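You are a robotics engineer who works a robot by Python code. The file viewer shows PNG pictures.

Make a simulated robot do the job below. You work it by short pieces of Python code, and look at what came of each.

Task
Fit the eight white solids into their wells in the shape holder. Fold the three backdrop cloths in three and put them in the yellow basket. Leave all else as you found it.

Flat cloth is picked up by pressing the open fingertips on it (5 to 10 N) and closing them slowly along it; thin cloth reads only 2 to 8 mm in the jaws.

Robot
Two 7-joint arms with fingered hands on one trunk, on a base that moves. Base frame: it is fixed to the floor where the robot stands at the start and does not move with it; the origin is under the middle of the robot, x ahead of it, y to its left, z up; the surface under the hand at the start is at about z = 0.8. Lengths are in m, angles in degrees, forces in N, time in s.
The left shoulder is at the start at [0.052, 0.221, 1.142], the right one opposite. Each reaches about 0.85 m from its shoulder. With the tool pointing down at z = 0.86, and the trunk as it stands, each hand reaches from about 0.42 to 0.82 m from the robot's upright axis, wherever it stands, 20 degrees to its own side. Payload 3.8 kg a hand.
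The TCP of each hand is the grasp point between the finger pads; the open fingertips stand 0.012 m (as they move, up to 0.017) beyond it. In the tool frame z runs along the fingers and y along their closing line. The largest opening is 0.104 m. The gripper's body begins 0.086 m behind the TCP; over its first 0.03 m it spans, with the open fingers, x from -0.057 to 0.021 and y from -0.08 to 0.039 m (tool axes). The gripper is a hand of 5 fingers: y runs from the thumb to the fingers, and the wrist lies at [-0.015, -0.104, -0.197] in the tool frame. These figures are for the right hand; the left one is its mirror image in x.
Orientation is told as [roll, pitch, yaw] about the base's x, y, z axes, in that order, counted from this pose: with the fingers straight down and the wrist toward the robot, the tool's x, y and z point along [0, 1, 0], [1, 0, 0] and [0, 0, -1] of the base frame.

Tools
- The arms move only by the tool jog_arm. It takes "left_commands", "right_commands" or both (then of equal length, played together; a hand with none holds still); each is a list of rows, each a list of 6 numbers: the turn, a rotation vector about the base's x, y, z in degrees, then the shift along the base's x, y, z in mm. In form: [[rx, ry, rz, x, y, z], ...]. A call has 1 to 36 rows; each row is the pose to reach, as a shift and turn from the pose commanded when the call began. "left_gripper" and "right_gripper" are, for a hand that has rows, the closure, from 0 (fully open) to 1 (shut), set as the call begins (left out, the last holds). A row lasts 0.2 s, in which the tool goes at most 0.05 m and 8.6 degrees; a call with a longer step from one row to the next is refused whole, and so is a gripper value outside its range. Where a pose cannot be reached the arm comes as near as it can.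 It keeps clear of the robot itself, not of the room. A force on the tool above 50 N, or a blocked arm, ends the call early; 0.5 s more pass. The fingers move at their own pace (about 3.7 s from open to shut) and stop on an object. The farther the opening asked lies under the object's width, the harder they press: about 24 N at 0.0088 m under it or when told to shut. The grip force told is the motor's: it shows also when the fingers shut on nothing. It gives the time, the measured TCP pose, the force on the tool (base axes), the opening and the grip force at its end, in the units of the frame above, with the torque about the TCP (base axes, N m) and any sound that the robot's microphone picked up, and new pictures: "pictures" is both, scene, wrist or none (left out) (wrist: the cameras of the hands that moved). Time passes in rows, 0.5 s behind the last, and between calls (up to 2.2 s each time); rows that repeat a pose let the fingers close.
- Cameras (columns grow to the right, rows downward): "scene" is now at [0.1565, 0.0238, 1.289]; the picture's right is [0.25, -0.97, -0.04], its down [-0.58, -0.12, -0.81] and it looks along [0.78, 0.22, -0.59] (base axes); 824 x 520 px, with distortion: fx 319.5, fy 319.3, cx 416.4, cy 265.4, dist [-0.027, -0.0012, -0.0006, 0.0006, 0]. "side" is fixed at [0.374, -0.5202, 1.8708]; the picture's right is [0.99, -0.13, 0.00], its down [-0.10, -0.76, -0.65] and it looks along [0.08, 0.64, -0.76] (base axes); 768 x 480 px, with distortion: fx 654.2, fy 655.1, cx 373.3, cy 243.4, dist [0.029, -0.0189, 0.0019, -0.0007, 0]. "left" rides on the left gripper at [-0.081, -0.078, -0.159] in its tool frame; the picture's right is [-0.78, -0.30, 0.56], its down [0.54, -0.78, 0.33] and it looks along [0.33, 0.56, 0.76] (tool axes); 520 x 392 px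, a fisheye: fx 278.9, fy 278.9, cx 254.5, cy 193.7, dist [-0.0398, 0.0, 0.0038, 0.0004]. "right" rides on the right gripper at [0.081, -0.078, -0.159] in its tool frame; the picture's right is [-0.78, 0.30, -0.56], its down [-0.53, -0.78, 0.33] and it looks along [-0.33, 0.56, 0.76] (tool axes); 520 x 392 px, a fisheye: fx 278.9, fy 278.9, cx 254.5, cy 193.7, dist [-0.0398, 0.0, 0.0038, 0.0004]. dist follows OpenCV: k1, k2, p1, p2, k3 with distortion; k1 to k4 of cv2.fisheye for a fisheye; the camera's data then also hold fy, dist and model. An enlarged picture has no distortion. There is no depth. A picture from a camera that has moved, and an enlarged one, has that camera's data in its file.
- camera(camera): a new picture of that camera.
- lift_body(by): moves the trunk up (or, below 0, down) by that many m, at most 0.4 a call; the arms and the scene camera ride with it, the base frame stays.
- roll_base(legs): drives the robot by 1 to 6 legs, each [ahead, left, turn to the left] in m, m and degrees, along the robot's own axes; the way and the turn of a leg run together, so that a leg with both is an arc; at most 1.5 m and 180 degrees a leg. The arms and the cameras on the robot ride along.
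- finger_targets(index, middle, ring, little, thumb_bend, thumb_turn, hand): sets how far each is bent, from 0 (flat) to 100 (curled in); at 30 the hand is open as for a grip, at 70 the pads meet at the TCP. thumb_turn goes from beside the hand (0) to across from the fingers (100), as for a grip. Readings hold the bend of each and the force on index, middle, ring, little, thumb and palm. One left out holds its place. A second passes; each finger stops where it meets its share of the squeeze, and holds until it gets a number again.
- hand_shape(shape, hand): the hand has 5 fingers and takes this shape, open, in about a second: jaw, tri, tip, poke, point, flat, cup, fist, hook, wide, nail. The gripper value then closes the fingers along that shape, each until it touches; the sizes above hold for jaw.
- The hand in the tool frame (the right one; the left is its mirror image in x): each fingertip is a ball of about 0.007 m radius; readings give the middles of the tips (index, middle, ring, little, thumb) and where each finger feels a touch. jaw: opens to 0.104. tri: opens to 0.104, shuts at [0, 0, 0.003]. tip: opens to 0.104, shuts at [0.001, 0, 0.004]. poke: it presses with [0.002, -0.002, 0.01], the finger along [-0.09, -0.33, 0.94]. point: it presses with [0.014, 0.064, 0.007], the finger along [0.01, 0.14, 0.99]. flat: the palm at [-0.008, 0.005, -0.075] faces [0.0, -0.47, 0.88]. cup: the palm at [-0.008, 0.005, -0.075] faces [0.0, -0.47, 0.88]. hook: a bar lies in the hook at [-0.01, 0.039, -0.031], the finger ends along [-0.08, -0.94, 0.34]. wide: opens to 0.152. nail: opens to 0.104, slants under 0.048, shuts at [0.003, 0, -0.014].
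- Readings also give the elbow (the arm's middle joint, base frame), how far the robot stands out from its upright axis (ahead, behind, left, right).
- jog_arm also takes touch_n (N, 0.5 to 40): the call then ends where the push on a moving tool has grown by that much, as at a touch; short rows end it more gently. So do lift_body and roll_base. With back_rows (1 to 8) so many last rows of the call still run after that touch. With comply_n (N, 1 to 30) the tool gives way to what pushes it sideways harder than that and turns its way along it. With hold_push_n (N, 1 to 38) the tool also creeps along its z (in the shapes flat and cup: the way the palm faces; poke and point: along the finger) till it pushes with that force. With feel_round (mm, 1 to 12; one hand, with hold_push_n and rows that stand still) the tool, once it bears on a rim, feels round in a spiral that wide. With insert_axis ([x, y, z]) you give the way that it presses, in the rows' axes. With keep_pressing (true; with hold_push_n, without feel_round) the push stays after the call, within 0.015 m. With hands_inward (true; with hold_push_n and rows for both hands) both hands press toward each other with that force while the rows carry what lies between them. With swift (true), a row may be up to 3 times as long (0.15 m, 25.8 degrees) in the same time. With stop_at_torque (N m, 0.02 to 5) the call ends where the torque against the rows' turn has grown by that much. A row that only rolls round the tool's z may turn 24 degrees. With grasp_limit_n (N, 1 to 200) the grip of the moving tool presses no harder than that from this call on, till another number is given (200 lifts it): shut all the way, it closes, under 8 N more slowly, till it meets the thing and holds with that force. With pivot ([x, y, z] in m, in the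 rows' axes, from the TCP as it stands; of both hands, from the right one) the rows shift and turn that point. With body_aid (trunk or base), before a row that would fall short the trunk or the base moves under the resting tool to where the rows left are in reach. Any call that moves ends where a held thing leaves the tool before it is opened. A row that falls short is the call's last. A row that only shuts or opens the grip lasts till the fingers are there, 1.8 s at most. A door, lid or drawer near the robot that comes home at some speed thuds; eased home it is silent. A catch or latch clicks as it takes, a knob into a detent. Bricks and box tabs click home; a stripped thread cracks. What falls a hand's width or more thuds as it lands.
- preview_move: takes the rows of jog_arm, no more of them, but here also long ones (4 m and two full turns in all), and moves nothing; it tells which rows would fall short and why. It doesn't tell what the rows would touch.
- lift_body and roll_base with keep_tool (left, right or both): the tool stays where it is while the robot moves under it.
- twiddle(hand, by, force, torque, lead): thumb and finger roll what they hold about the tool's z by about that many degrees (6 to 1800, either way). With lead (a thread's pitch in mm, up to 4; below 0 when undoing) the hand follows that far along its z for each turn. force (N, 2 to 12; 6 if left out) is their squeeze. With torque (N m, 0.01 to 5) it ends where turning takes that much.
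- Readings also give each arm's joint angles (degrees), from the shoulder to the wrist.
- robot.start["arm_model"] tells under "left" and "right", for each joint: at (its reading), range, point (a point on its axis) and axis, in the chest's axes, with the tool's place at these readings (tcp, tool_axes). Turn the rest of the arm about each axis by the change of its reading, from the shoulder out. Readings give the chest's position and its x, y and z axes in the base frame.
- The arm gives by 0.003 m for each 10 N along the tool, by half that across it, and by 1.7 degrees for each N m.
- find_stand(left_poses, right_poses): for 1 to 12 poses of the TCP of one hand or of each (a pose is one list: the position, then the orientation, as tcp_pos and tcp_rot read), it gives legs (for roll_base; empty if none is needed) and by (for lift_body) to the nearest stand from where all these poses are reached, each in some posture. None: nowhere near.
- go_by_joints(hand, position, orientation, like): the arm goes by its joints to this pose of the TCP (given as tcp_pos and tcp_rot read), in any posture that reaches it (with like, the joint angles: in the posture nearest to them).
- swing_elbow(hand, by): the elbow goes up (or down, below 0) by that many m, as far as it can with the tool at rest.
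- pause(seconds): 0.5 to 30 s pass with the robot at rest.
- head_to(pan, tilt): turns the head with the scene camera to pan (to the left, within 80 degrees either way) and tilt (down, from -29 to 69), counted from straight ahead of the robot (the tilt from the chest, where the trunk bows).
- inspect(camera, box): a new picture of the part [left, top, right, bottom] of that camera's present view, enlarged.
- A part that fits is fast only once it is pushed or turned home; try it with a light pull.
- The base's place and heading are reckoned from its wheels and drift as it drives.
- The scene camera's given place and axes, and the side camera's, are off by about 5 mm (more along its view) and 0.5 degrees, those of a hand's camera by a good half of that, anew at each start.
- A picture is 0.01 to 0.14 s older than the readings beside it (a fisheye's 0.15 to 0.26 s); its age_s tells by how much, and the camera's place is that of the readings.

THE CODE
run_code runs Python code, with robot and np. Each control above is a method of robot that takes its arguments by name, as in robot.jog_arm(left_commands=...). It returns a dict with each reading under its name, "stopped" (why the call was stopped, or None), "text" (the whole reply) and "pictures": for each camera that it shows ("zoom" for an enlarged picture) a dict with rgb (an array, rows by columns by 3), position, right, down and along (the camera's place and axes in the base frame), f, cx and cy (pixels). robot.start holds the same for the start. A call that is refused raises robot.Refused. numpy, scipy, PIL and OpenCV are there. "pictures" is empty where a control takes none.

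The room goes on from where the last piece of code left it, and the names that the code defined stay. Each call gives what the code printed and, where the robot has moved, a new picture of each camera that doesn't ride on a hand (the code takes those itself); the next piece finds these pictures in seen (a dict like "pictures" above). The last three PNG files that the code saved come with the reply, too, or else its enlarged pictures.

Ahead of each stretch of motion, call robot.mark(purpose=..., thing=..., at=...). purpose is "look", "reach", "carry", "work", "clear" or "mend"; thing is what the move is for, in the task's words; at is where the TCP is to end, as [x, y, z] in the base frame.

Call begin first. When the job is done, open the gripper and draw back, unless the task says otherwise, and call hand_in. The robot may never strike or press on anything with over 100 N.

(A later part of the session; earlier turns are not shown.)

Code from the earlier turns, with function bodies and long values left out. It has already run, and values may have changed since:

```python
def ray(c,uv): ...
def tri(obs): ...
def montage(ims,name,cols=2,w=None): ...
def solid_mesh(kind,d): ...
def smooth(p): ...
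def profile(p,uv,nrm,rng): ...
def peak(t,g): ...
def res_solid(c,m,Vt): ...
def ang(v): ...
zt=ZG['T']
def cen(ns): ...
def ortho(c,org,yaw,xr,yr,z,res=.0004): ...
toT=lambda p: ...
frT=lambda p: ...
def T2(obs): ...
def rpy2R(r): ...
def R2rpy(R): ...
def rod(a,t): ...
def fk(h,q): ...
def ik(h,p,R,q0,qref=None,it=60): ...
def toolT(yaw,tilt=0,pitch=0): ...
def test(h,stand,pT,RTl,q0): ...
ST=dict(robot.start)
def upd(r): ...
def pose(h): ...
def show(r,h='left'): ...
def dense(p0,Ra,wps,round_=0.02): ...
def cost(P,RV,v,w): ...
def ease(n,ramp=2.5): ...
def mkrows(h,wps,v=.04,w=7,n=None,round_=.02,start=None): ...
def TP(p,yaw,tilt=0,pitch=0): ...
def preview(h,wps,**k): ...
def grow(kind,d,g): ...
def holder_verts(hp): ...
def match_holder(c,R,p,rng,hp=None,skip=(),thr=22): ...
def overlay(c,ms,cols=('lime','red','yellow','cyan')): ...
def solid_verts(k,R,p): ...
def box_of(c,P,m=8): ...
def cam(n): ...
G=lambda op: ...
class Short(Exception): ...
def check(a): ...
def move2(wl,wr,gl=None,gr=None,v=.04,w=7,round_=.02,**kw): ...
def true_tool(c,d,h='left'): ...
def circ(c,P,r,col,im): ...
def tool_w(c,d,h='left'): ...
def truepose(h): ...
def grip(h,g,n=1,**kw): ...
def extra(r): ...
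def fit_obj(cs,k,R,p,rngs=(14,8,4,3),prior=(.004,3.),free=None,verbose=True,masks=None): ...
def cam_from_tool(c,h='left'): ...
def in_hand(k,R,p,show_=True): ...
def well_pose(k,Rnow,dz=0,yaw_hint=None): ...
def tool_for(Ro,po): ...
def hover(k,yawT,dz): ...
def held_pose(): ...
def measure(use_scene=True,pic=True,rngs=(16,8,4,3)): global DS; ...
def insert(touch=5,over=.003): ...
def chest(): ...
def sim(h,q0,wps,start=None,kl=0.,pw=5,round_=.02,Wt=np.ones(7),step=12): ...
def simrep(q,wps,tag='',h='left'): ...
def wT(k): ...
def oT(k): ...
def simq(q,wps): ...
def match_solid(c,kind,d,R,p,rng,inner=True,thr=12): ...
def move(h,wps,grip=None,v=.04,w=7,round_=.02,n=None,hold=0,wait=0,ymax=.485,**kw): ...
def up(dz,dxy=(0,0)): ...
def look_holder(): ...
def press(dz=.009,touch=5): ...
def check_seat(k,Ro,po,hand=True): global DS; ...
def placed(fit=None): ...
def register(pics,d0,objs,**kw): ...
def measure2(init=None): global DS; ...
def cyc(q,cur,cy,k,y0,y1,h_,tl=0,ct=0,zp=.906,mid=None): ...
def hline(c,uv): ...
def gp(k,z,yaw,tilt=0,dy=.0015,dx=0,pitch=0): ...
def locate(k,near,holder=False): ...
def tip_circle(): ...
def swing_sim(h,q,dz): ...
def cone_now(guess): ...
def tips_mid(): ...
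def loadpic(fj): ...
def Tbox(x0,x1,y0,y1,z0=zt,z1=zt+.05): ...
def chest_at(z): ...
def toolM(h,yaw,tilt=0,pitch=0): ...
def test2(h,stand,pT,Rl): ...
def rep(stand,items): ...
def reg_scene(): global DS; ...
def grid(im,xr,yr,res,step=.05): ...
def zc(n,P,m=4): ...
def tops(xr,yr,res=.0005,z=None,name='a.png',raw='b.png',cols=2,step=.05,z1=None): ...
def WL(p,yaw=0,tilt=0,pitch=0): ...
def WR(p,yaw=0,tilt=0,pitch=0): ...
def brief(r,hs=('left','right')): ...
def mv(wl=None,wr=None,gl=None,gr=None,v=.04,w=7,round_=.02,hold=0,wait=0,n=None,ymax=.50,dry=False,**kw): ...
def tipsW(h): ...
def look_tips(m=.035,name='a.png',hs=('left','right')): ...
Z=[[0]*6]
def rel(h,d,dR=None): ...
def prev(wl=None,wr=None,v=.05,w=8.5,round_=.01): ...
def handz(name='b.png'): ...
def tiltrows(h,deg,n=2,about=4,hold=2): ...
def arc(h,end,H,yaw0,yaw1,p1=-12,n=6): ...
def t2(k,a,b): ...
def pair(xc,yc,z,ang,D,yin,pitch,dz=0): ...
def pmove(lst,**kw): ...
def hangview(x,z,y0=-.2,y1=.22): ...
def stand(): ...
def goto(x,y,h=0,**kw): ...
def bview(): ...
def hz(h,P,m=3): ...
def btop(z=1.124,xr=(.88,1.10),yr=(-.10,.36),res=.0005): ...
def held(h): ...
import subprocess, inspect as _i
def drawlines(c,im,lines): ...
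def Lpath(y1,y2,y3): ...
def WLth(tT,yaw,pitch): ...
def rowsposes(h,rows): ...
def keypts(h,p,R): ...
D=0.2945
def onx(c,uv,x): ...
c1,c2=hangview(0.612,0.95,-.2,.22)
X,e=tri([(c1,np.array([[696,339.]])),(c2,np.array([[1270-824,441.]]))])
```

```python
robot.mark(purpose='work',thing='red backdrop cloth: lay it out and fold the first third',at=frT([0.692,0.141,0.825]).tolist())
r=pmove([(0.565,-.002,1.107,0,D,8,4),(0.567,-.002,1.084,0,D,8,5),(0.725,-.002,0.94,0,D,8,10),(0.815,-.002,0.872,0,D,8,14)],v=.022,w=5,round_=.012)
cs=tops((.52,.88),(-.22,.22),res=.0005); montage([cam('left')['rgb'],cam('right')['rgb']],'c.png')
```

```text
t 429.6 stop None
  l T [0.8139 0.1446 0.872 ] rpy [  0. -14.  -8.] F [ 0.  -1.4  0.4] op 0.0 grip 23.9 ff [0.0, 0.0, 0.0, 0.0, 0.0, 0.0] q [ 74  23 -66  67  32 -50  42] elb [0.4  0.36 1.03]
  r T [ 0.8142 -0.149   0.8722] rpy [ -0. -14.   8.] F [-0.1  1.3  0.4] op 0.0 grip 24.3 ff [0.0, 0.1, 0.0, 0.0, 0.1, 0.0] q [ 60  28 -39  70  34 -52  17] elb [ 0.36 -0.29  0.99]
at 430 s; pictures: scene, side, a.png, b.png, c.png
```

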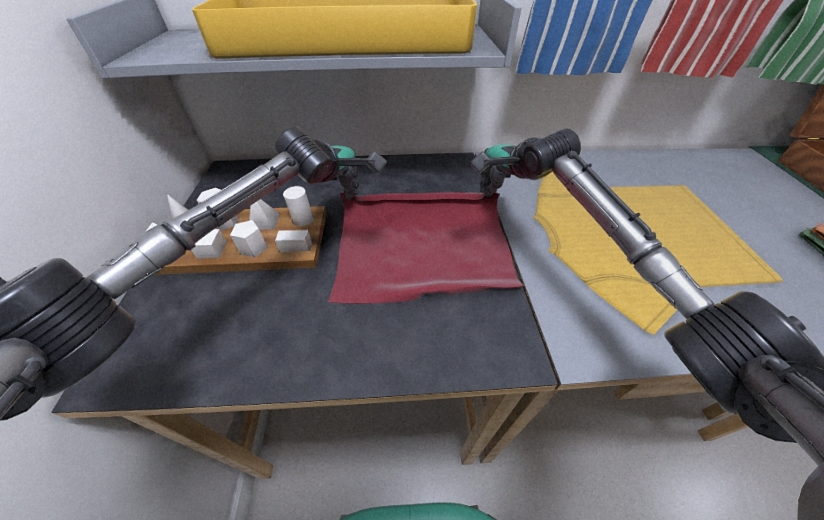

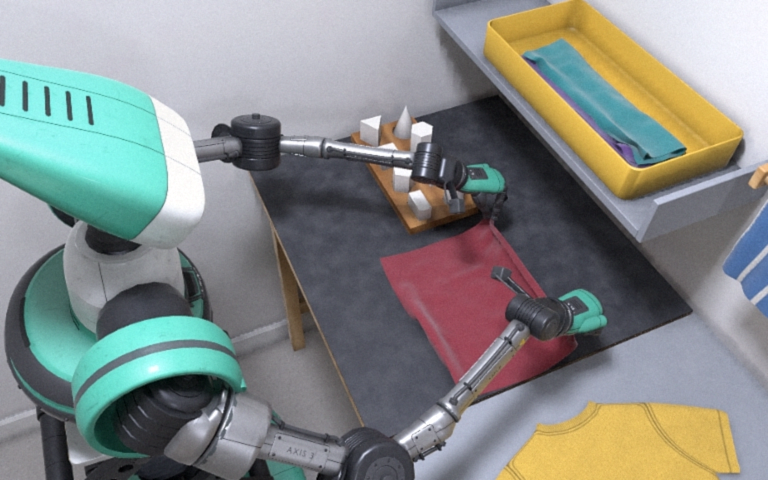

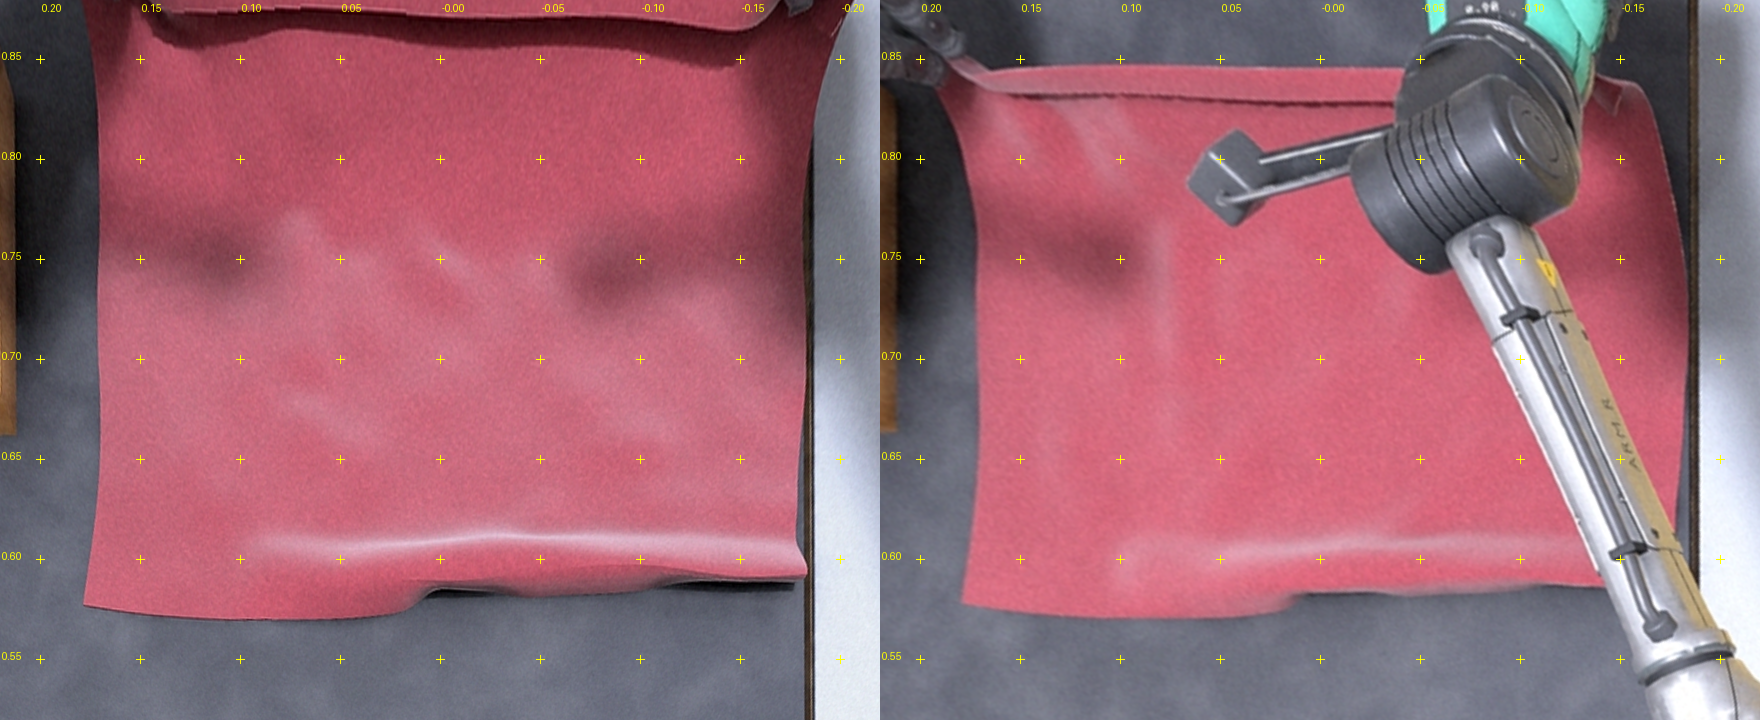

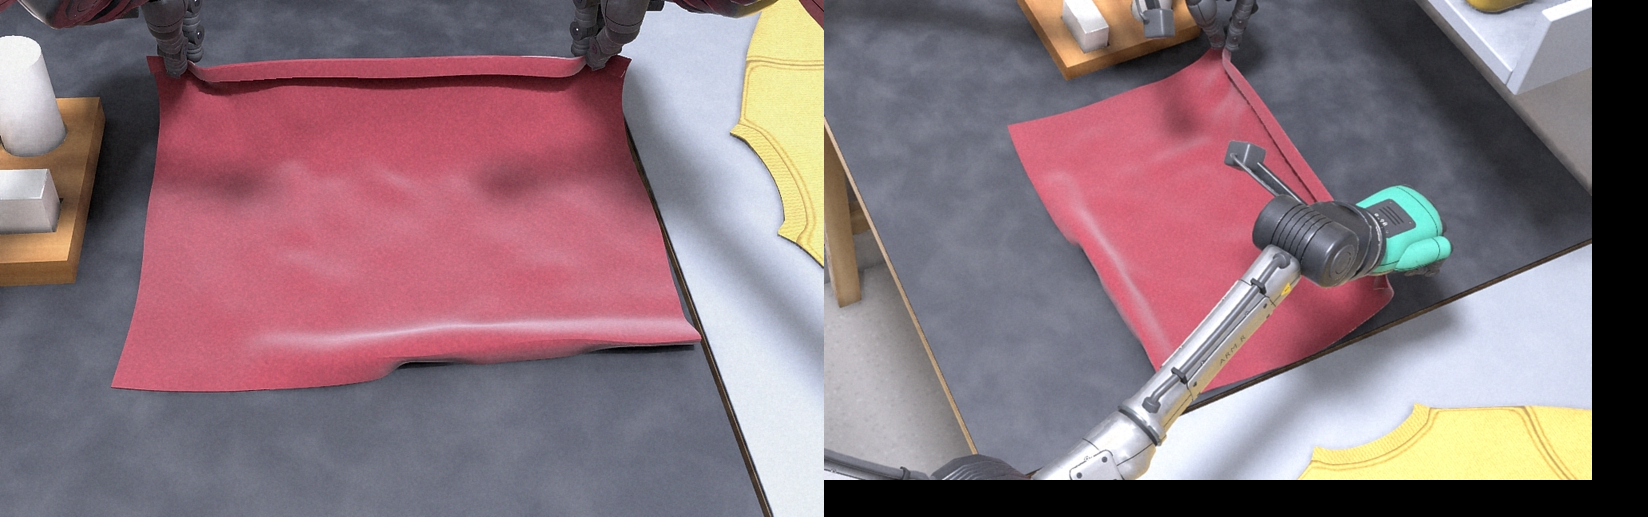

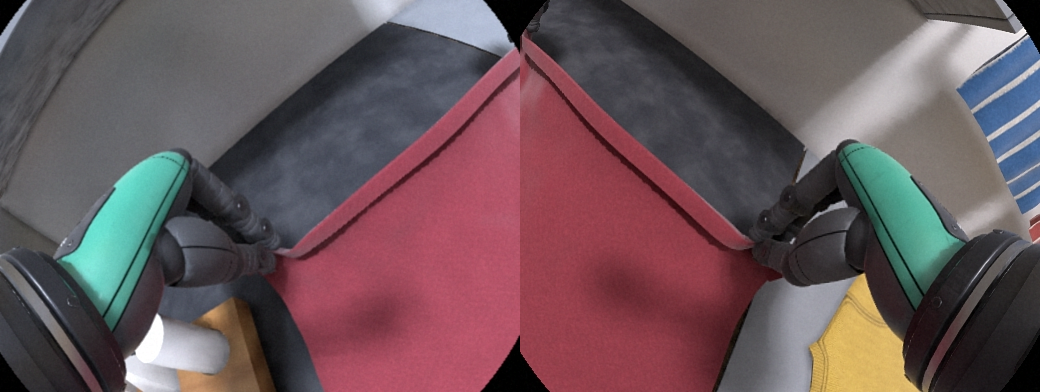

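```python
D=0.2935
r=pmove([(0.866,-.002,0.868,0,D,8,19)],v=.012,w=4)
cs=tops((.55,.91),(-.22,.22),res=.0005)
```

```text
t 431.6 stop None
  l T [0.8665 0.1452 0.869 ] rpy [ -0. -19.  -8.] F [ 0.1 -1.9  0.9] op 0.0 grip 23.8 ff [0.0, 0.0, 0.0, 0.0, 0.0, 0.0] q [ 76  15 -65  49  32 -38  37] elb [0.41 0.32 1.04]
  r T [ 0.8656 -0.1492  0.868 ] rpy [  0. -19.   8.] F [-0.   1.7  0.3] op 0.0 grip 23.8 ff [0.1, 0.1, 0.1, 0.0, 0.0, 0.0] q [ 66  20 -39  52  34 -41  10] elb [ 0.38 -0.25  1.01]
at 432 s; pictures: scene, side, a.png, b.png
```

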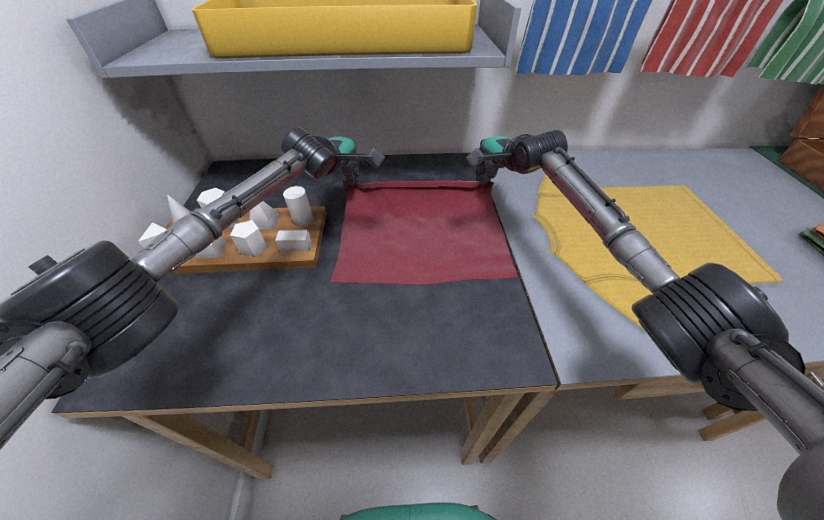

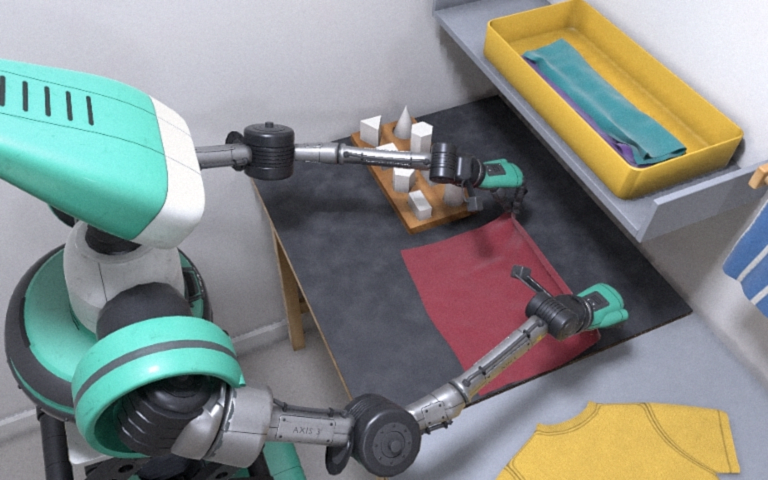

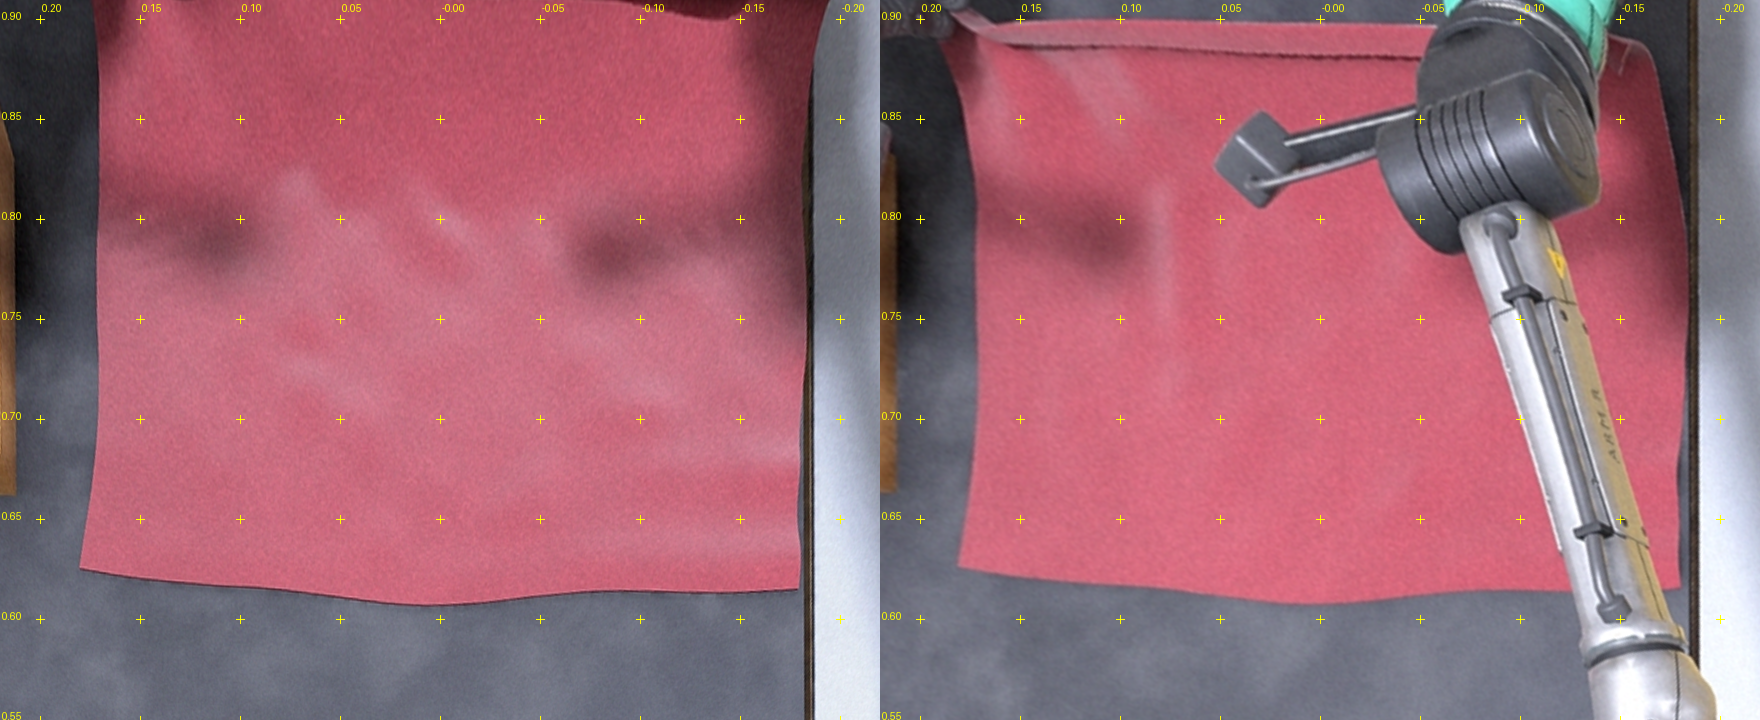

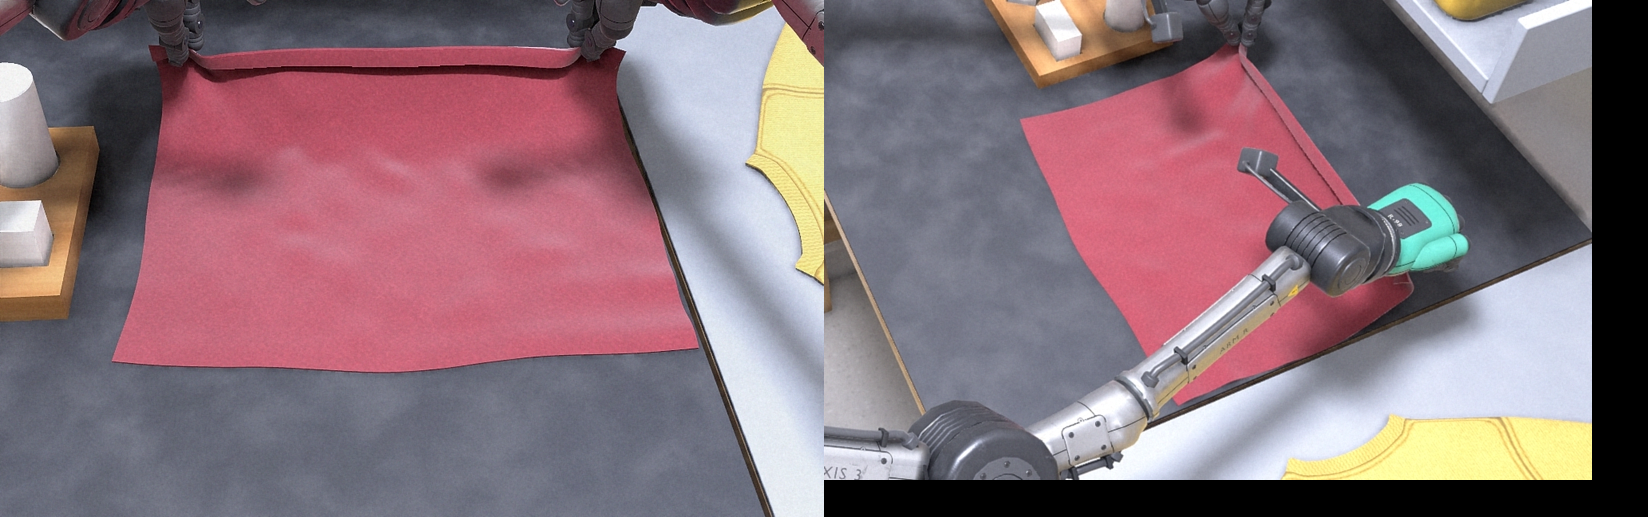

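```python
robot.mark(purpose='work',thing='red backdrop cloth: fold the first third over',at=frT([0.737,0.143,0.825]).tolist())
D=0.293
r=pmove([(0.820,-.002,0.882,-.3,D,7,13),(0.771,-.003,0.868,-.7,D,6,10),(0.735,-.004,0.825,-1,D,5,8)],v=.016,w=4,round_=.008)
cs=tops((.58,.88),(-.22,.22),res=.0005); montage([cam('left')['rgb'],cam('right')['rgb']],'c.png')
```

```text
t 434.9 stop None
  l T [0.7366 0.1425 0.8259] rpy [ 0. -8. -6.] F [-0.7 -0.5  2.7] op 0.0 grip 24.2 ff [0.1, 0.0, 0.0, 0.1, 0.0, 0.0] q [ 68  30 -70  84  30 -59  52] elb [0.37 0.4  1.02]
  r T [ 0.7325 -0.1508  0.8255] rpy [ 0. -8.  4.] F [-0.2  0.8  0.8] op 0.0 grip 23.8 ff [0.1, 0.1, 0.0, 0.0, 0.0, 0.0] q [ 47  35 -38  89  28 -61  30] elb [ 0.31 -0.32  0.96]
at 435 s; pictures: scene, side, a.png, b.png, c.png
```

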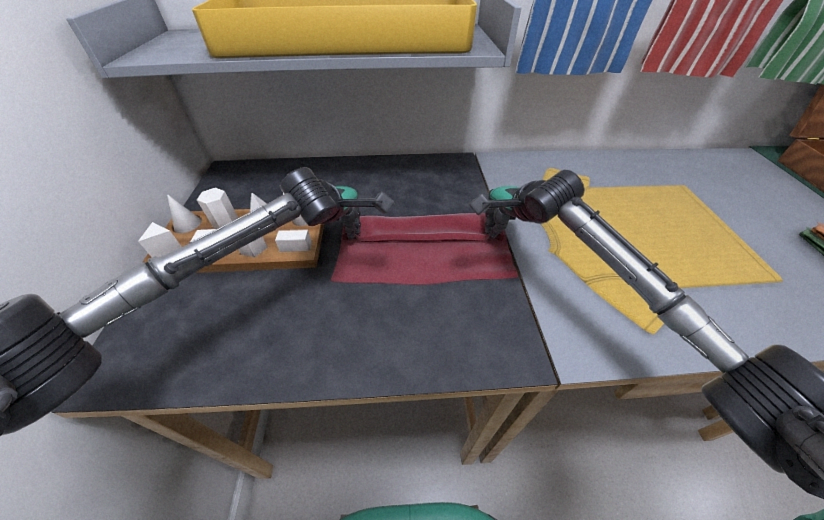

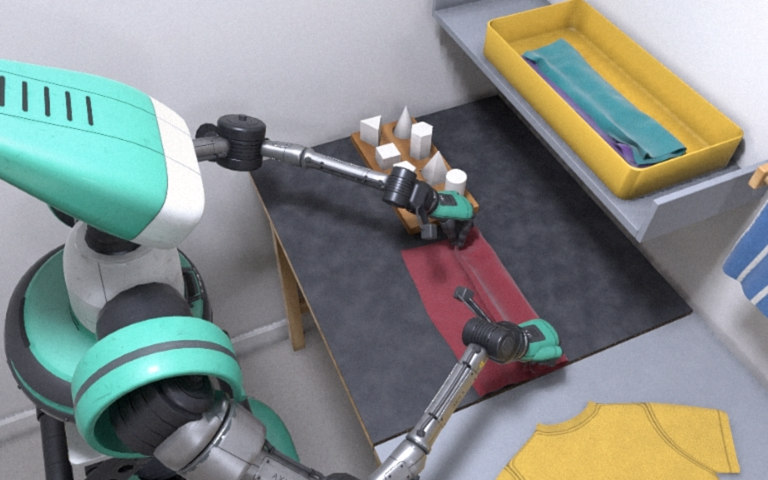

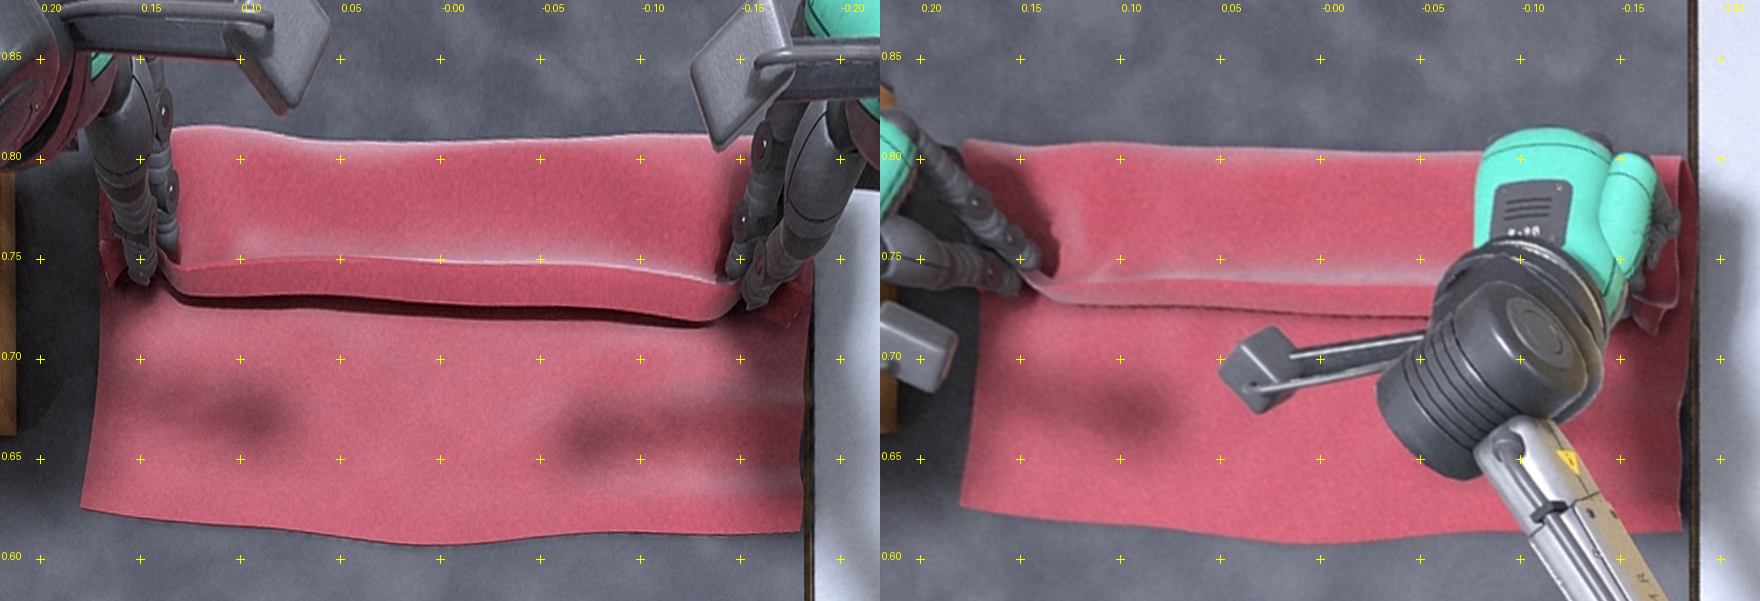

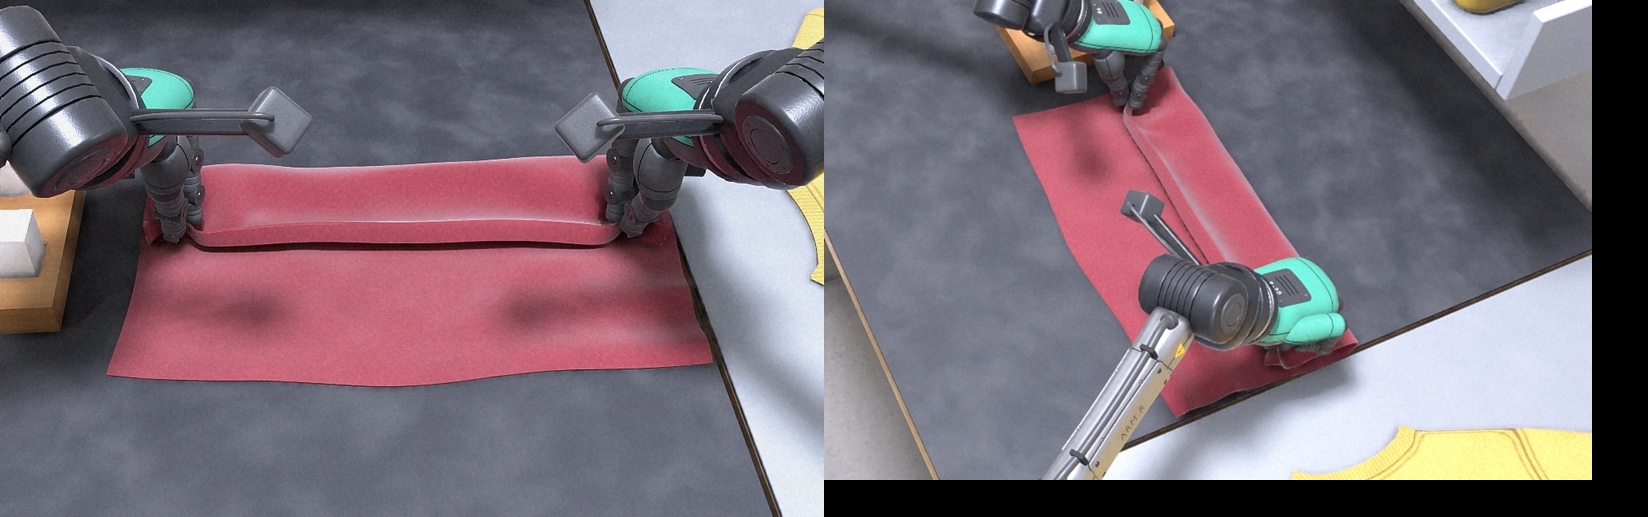

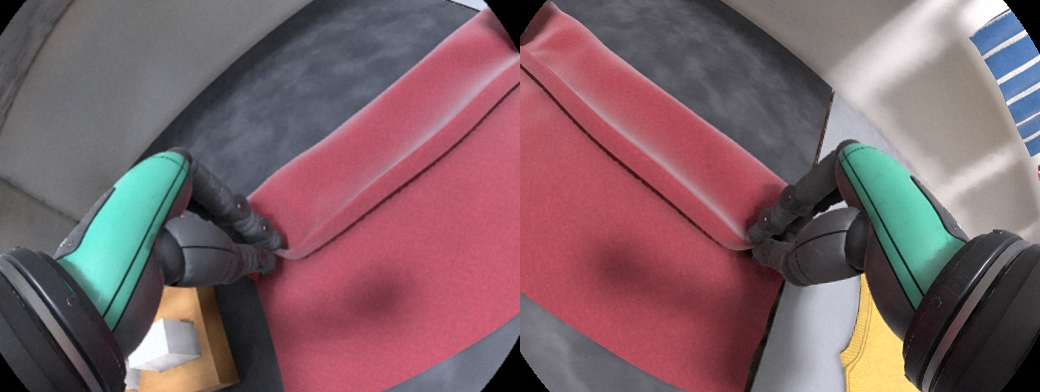

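```python
robot.mark(purpose='clear',thing='red backdrop cloth, first fold',at=frT([0.712,0.138,0.85]).tolist())
r=pmove([(0.732,-.004,0.848,-1,D,5,5),(0.711,-.004,0.85,-1,0.286,3,0)],gl=G(.037),gr=G(.037),wait=6,v=.016,w=4,round_=.008)
cs=tops((.58,.88),(-.22,.22),res=.0005); montage([cam('left')['rgb'],cam('right')['rgb']],'c.png')
```

```text
t 438.2 stop None
  l T [0.7135 0.139  0.8487] rpy [ 0. -0. -4.] F [-0.5  0.2  0.5] op 0.0366 grip 0.1 ff [0.0, 0.0, 0.0, 0.0, 0.0, 0.0] q [ 71  29 -68  86  38 -70  50] elb [0.38 0.39 1.03]
  r T [ 0.709  -0.1469  0.8497] rpy [-0. -0.  2.] F [ 0.1 -0.2  0.4] op 0.0375 grip 0.1 ff [0.1, 0.0, 0.1, 0.0, 0.0, 0.1] q [ 51  35 -38  91  32 -74  31] elb [ 0.32 -0.32  0.97]
at 438 s; pictures: scene, side, a.png, b.png, c.png
```

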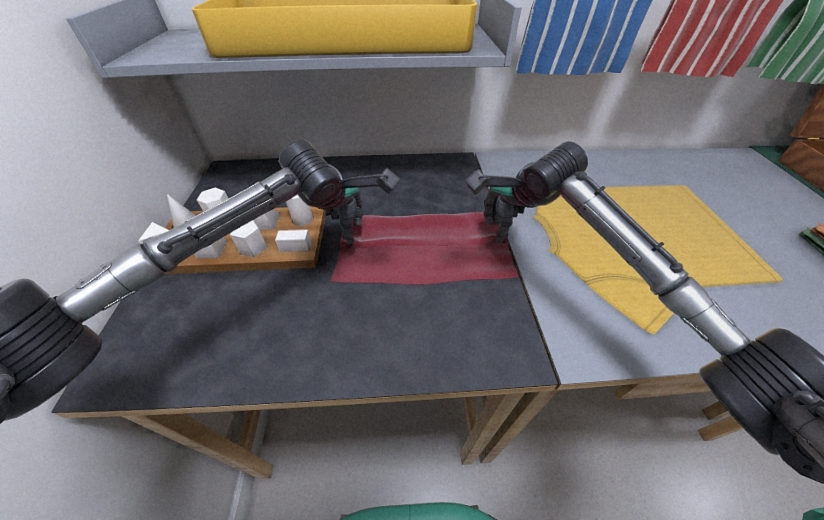

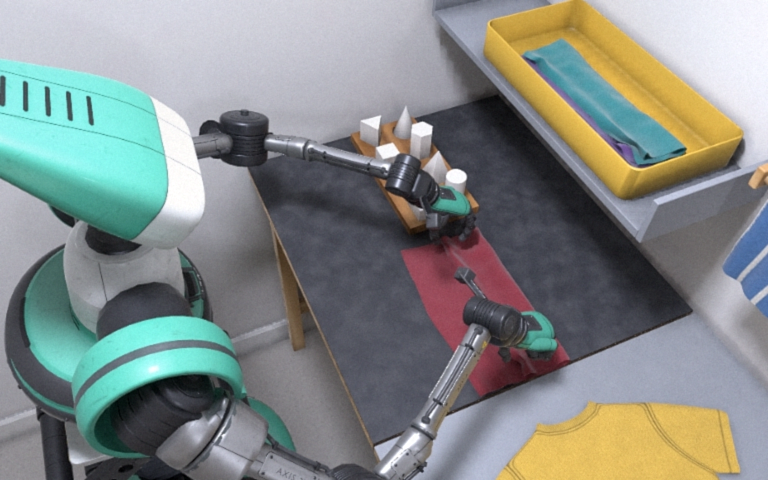

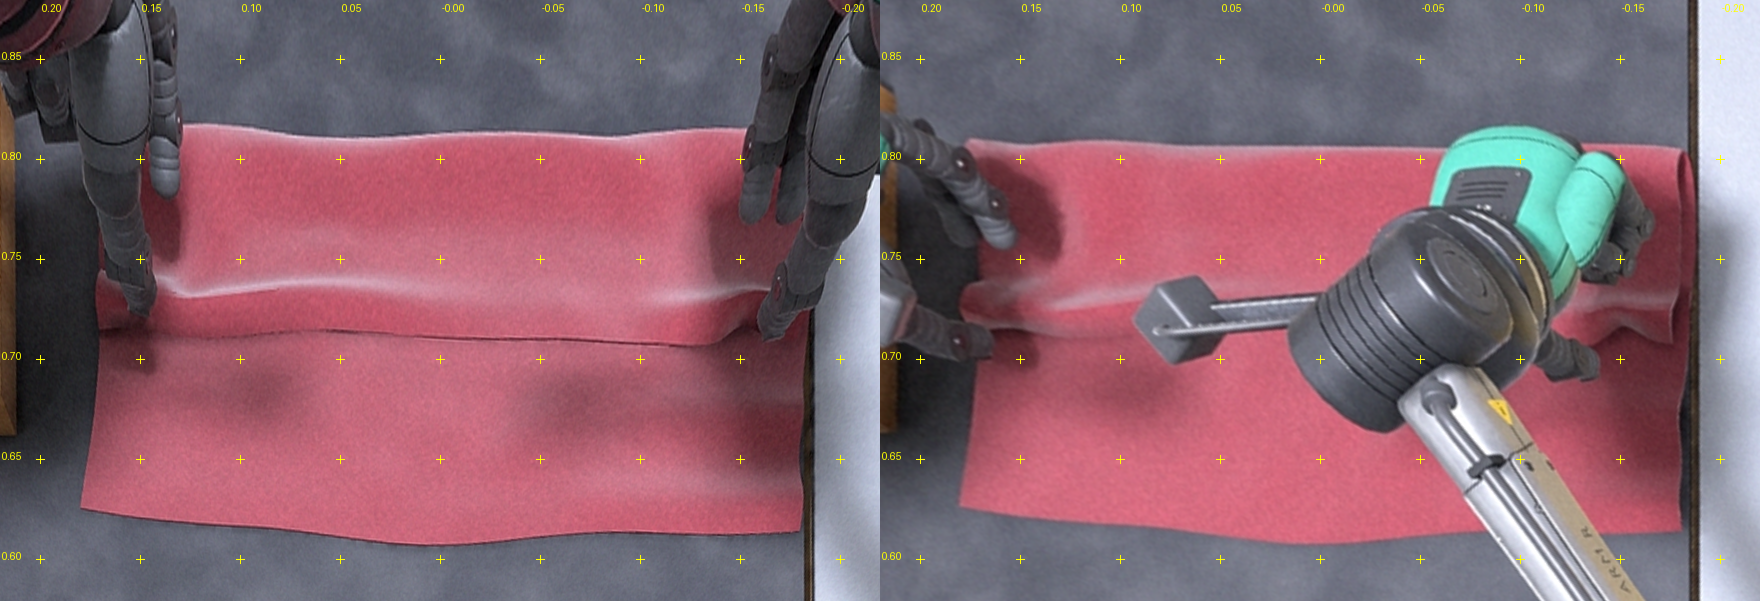

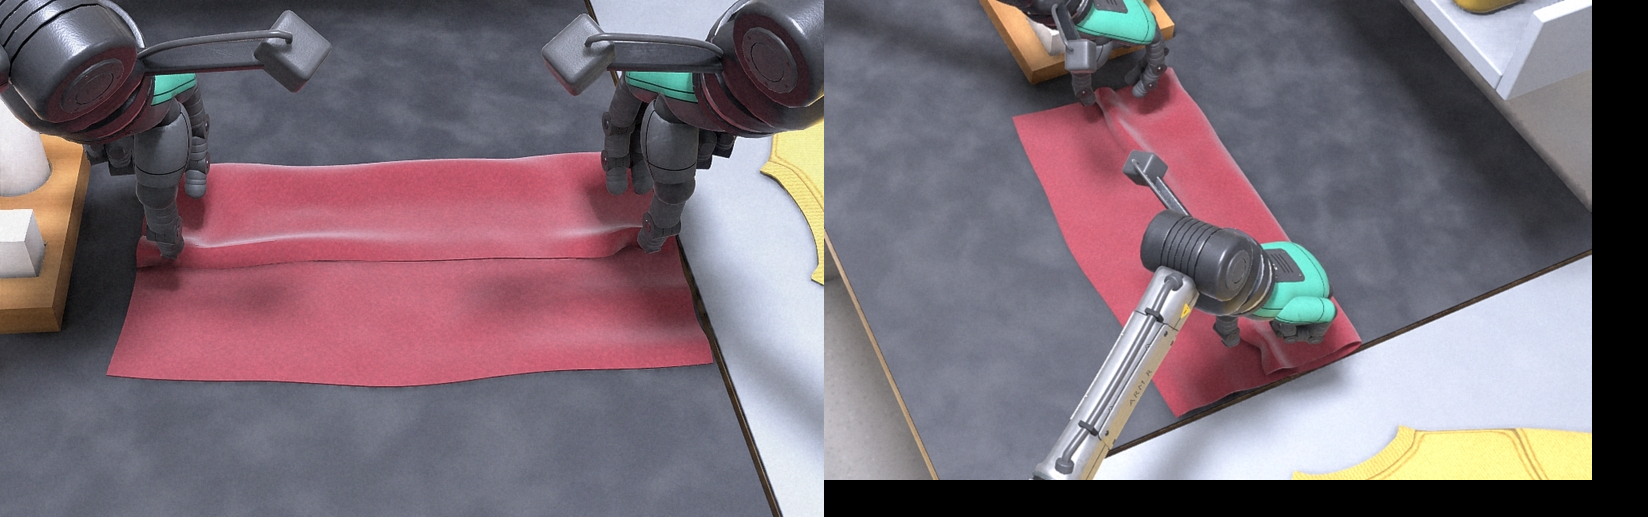

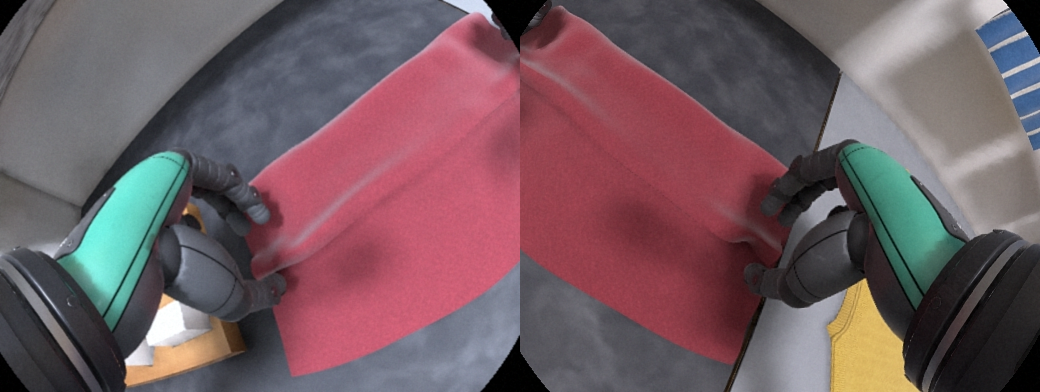

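```python
robot.mark(purpose='reach',thing='red backdrop cloth, second fold line',at=frT([0.716,0.139,0.815]).tolist())
r=mv([WL((0.716,0.139,zt+.0195),-4,0,0)],[WR((0.710,-0.148,zt+.021),-2,0,0)],v=.012)
r=upd(robot.jog_arm(left_commands=Z*4,right_commands=Z*4,hold_push_n=6.5)); brief(r)
for h in ('left','right'): print(h,'torque T',toT(np.array(ST[h+'_wrist_torque'])).round(3),np.array([toT(t) for t in tipsW(h)]).round(4))
look_tips(.04); montage([cam('left')['rgb'],cam('right')['rgb']],'b.png')
```

```text
t 439.5 stop None
  l T [0.7171 0.1386 0.821 ] rpy [ 0. -0. -4.] F [-0.5  0.2  0.5] op 0.0366 grip 0.0 ff [0.0, 0.0, 0.0, 0.0, 0.0, 0.0] q [ 69  28 -68  83  36 -67  50] elb [0.38 0.39 1.02]
  r T [ 0.71   -0.1477  0.8225] rpy [-0. -0.  2.] F [ 0.1 -0.2  0.4] op 0.0375 grip 0.1 ff [0.0, 0.1, 0.0, 0.0, 0.0, 0.0] q [ 50  35 -40  89  32 -71  31] elb [ 0.32 -0.32  0.97]
t 440.8 stop None
  l T [0.717  0.1387 0.8128] rpy [ 0. -0. -4.] F [-0.5  0.8  4. ] op 0.0366 grip 0.0 ff [0.0, 0.0, 0.0, 0.0, 0.0, 0.0] q [ 68  28 -68  82  35 -66  50] elb [0.38 0.39 1.01]
  r T [ 0.7102 -0.1479  0.816 ] rpy [-0. -0.  2.] F [ 0.5 -0.7  5.8] op 0.0377 grip 0.0 ff [0.1, 0.1, 0.0, 0.0, 0.0, 0.1] q [ 50  35 -40  88  32 -69  31] elb [ 0.32 -0.32  0.97]
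left torque T [-0.004 -0.124  0.01 ] [[0.7413 0.1279 0.8092]
 [0.7425 0.146  0.8093]
 [0.6897 0.1397 0.8102]]
right torque T [-0.006 -0.092  0.01 ] [[ 0.735  -0.1391  0.8118]
 [ 0.7358 -0.1548  0.8133]
 [ 0.6843 -0.1493  0.8125]]
at 441 s; pictures: scene, side, a.png, b.png
```

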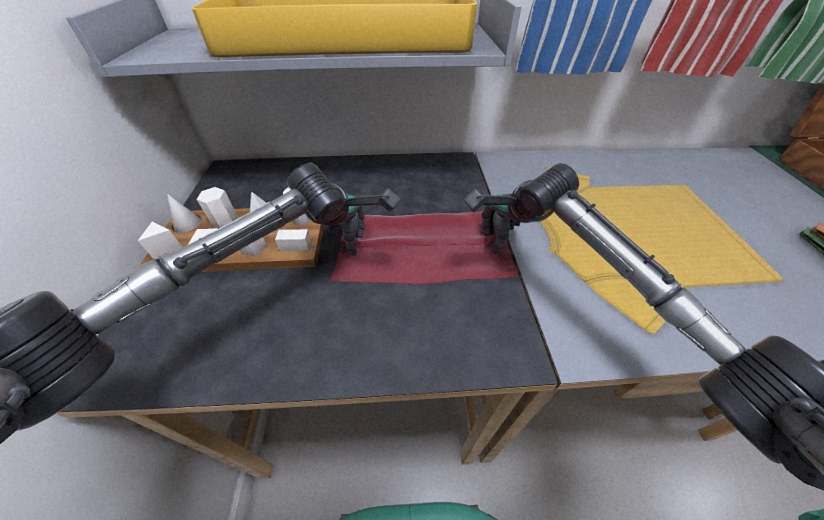

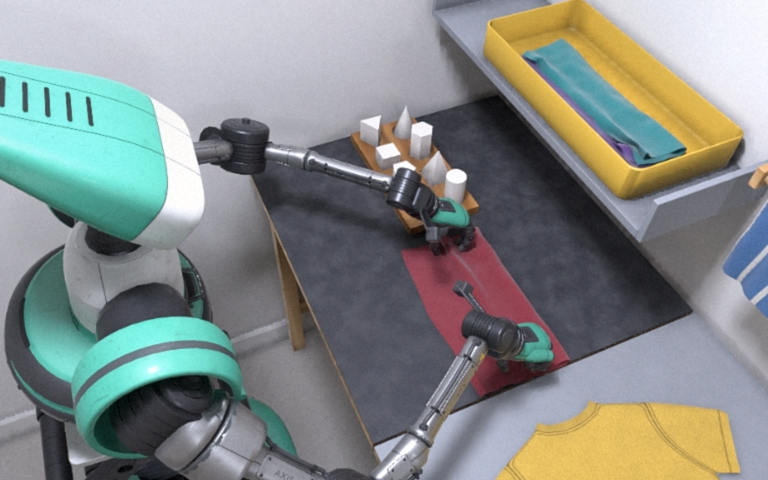

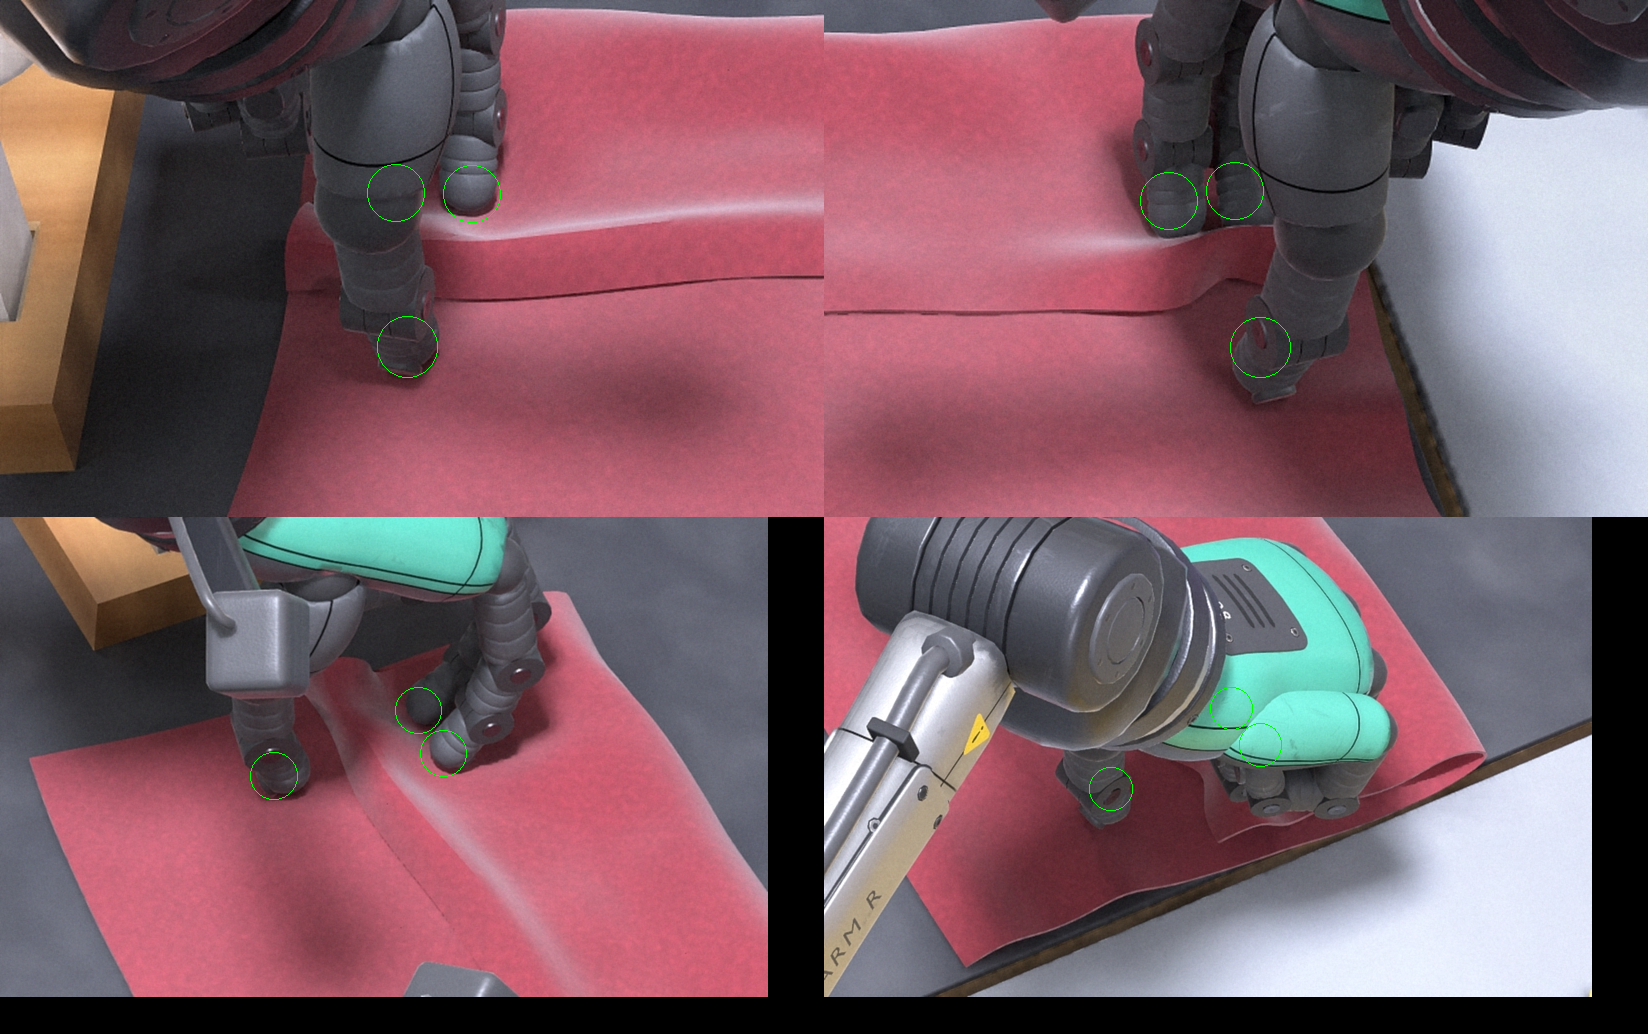

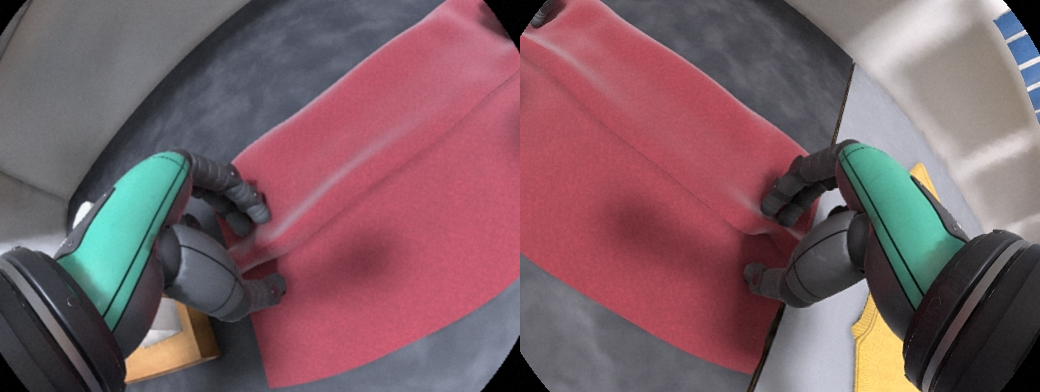

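```python
r=upd(robot.jog_arm(left_commands=tiltrows('left',-.6,n=1,about=0,hold=2),right_commands=tiltrows('right',-.5,n=1,about=0,hold=2),hold_push_n=6.5)); brief(r)
for h in ('left','right'): print(h,'torque T',toT(np.array(ST[h+'_wrist_torque'])).round(3),ST[h+'_mean force'])
```

```text
t 441.8 stop None
  l T [0.7165 0.1386 0.8128] rpy [-0. -1. -4.] F [-0.7  0.9  6.2] op 0.0368 grip 0.2 ff [0.0, 0.0, 0.0, 0.0, 0.0, 0.0] q [ 68  28 -68  83  35 -66  51] elb [0.38 0.39 1.01]
  r T [ 0.7105 -0.1483  0.8162] rpy [-0. -1.  2.] F [-0.2 -0.9  6.4] op 0.0363 grip 0.1 ff [0.0, 0.1, 0.1, 0.0, 0.0, 0.0] q [ 49  35 -40  89  31 -69  31] elb [ 0.32 -0.32  0.96]
left torque T [ 0.022 -0.069  0.   ] [-0.89, 0.73, 6.09]
right torque T [-0.006 -0.092  0.03 ] [-0.07, -1.0, 6.44]
at 442 s; pictures: scene, side
```

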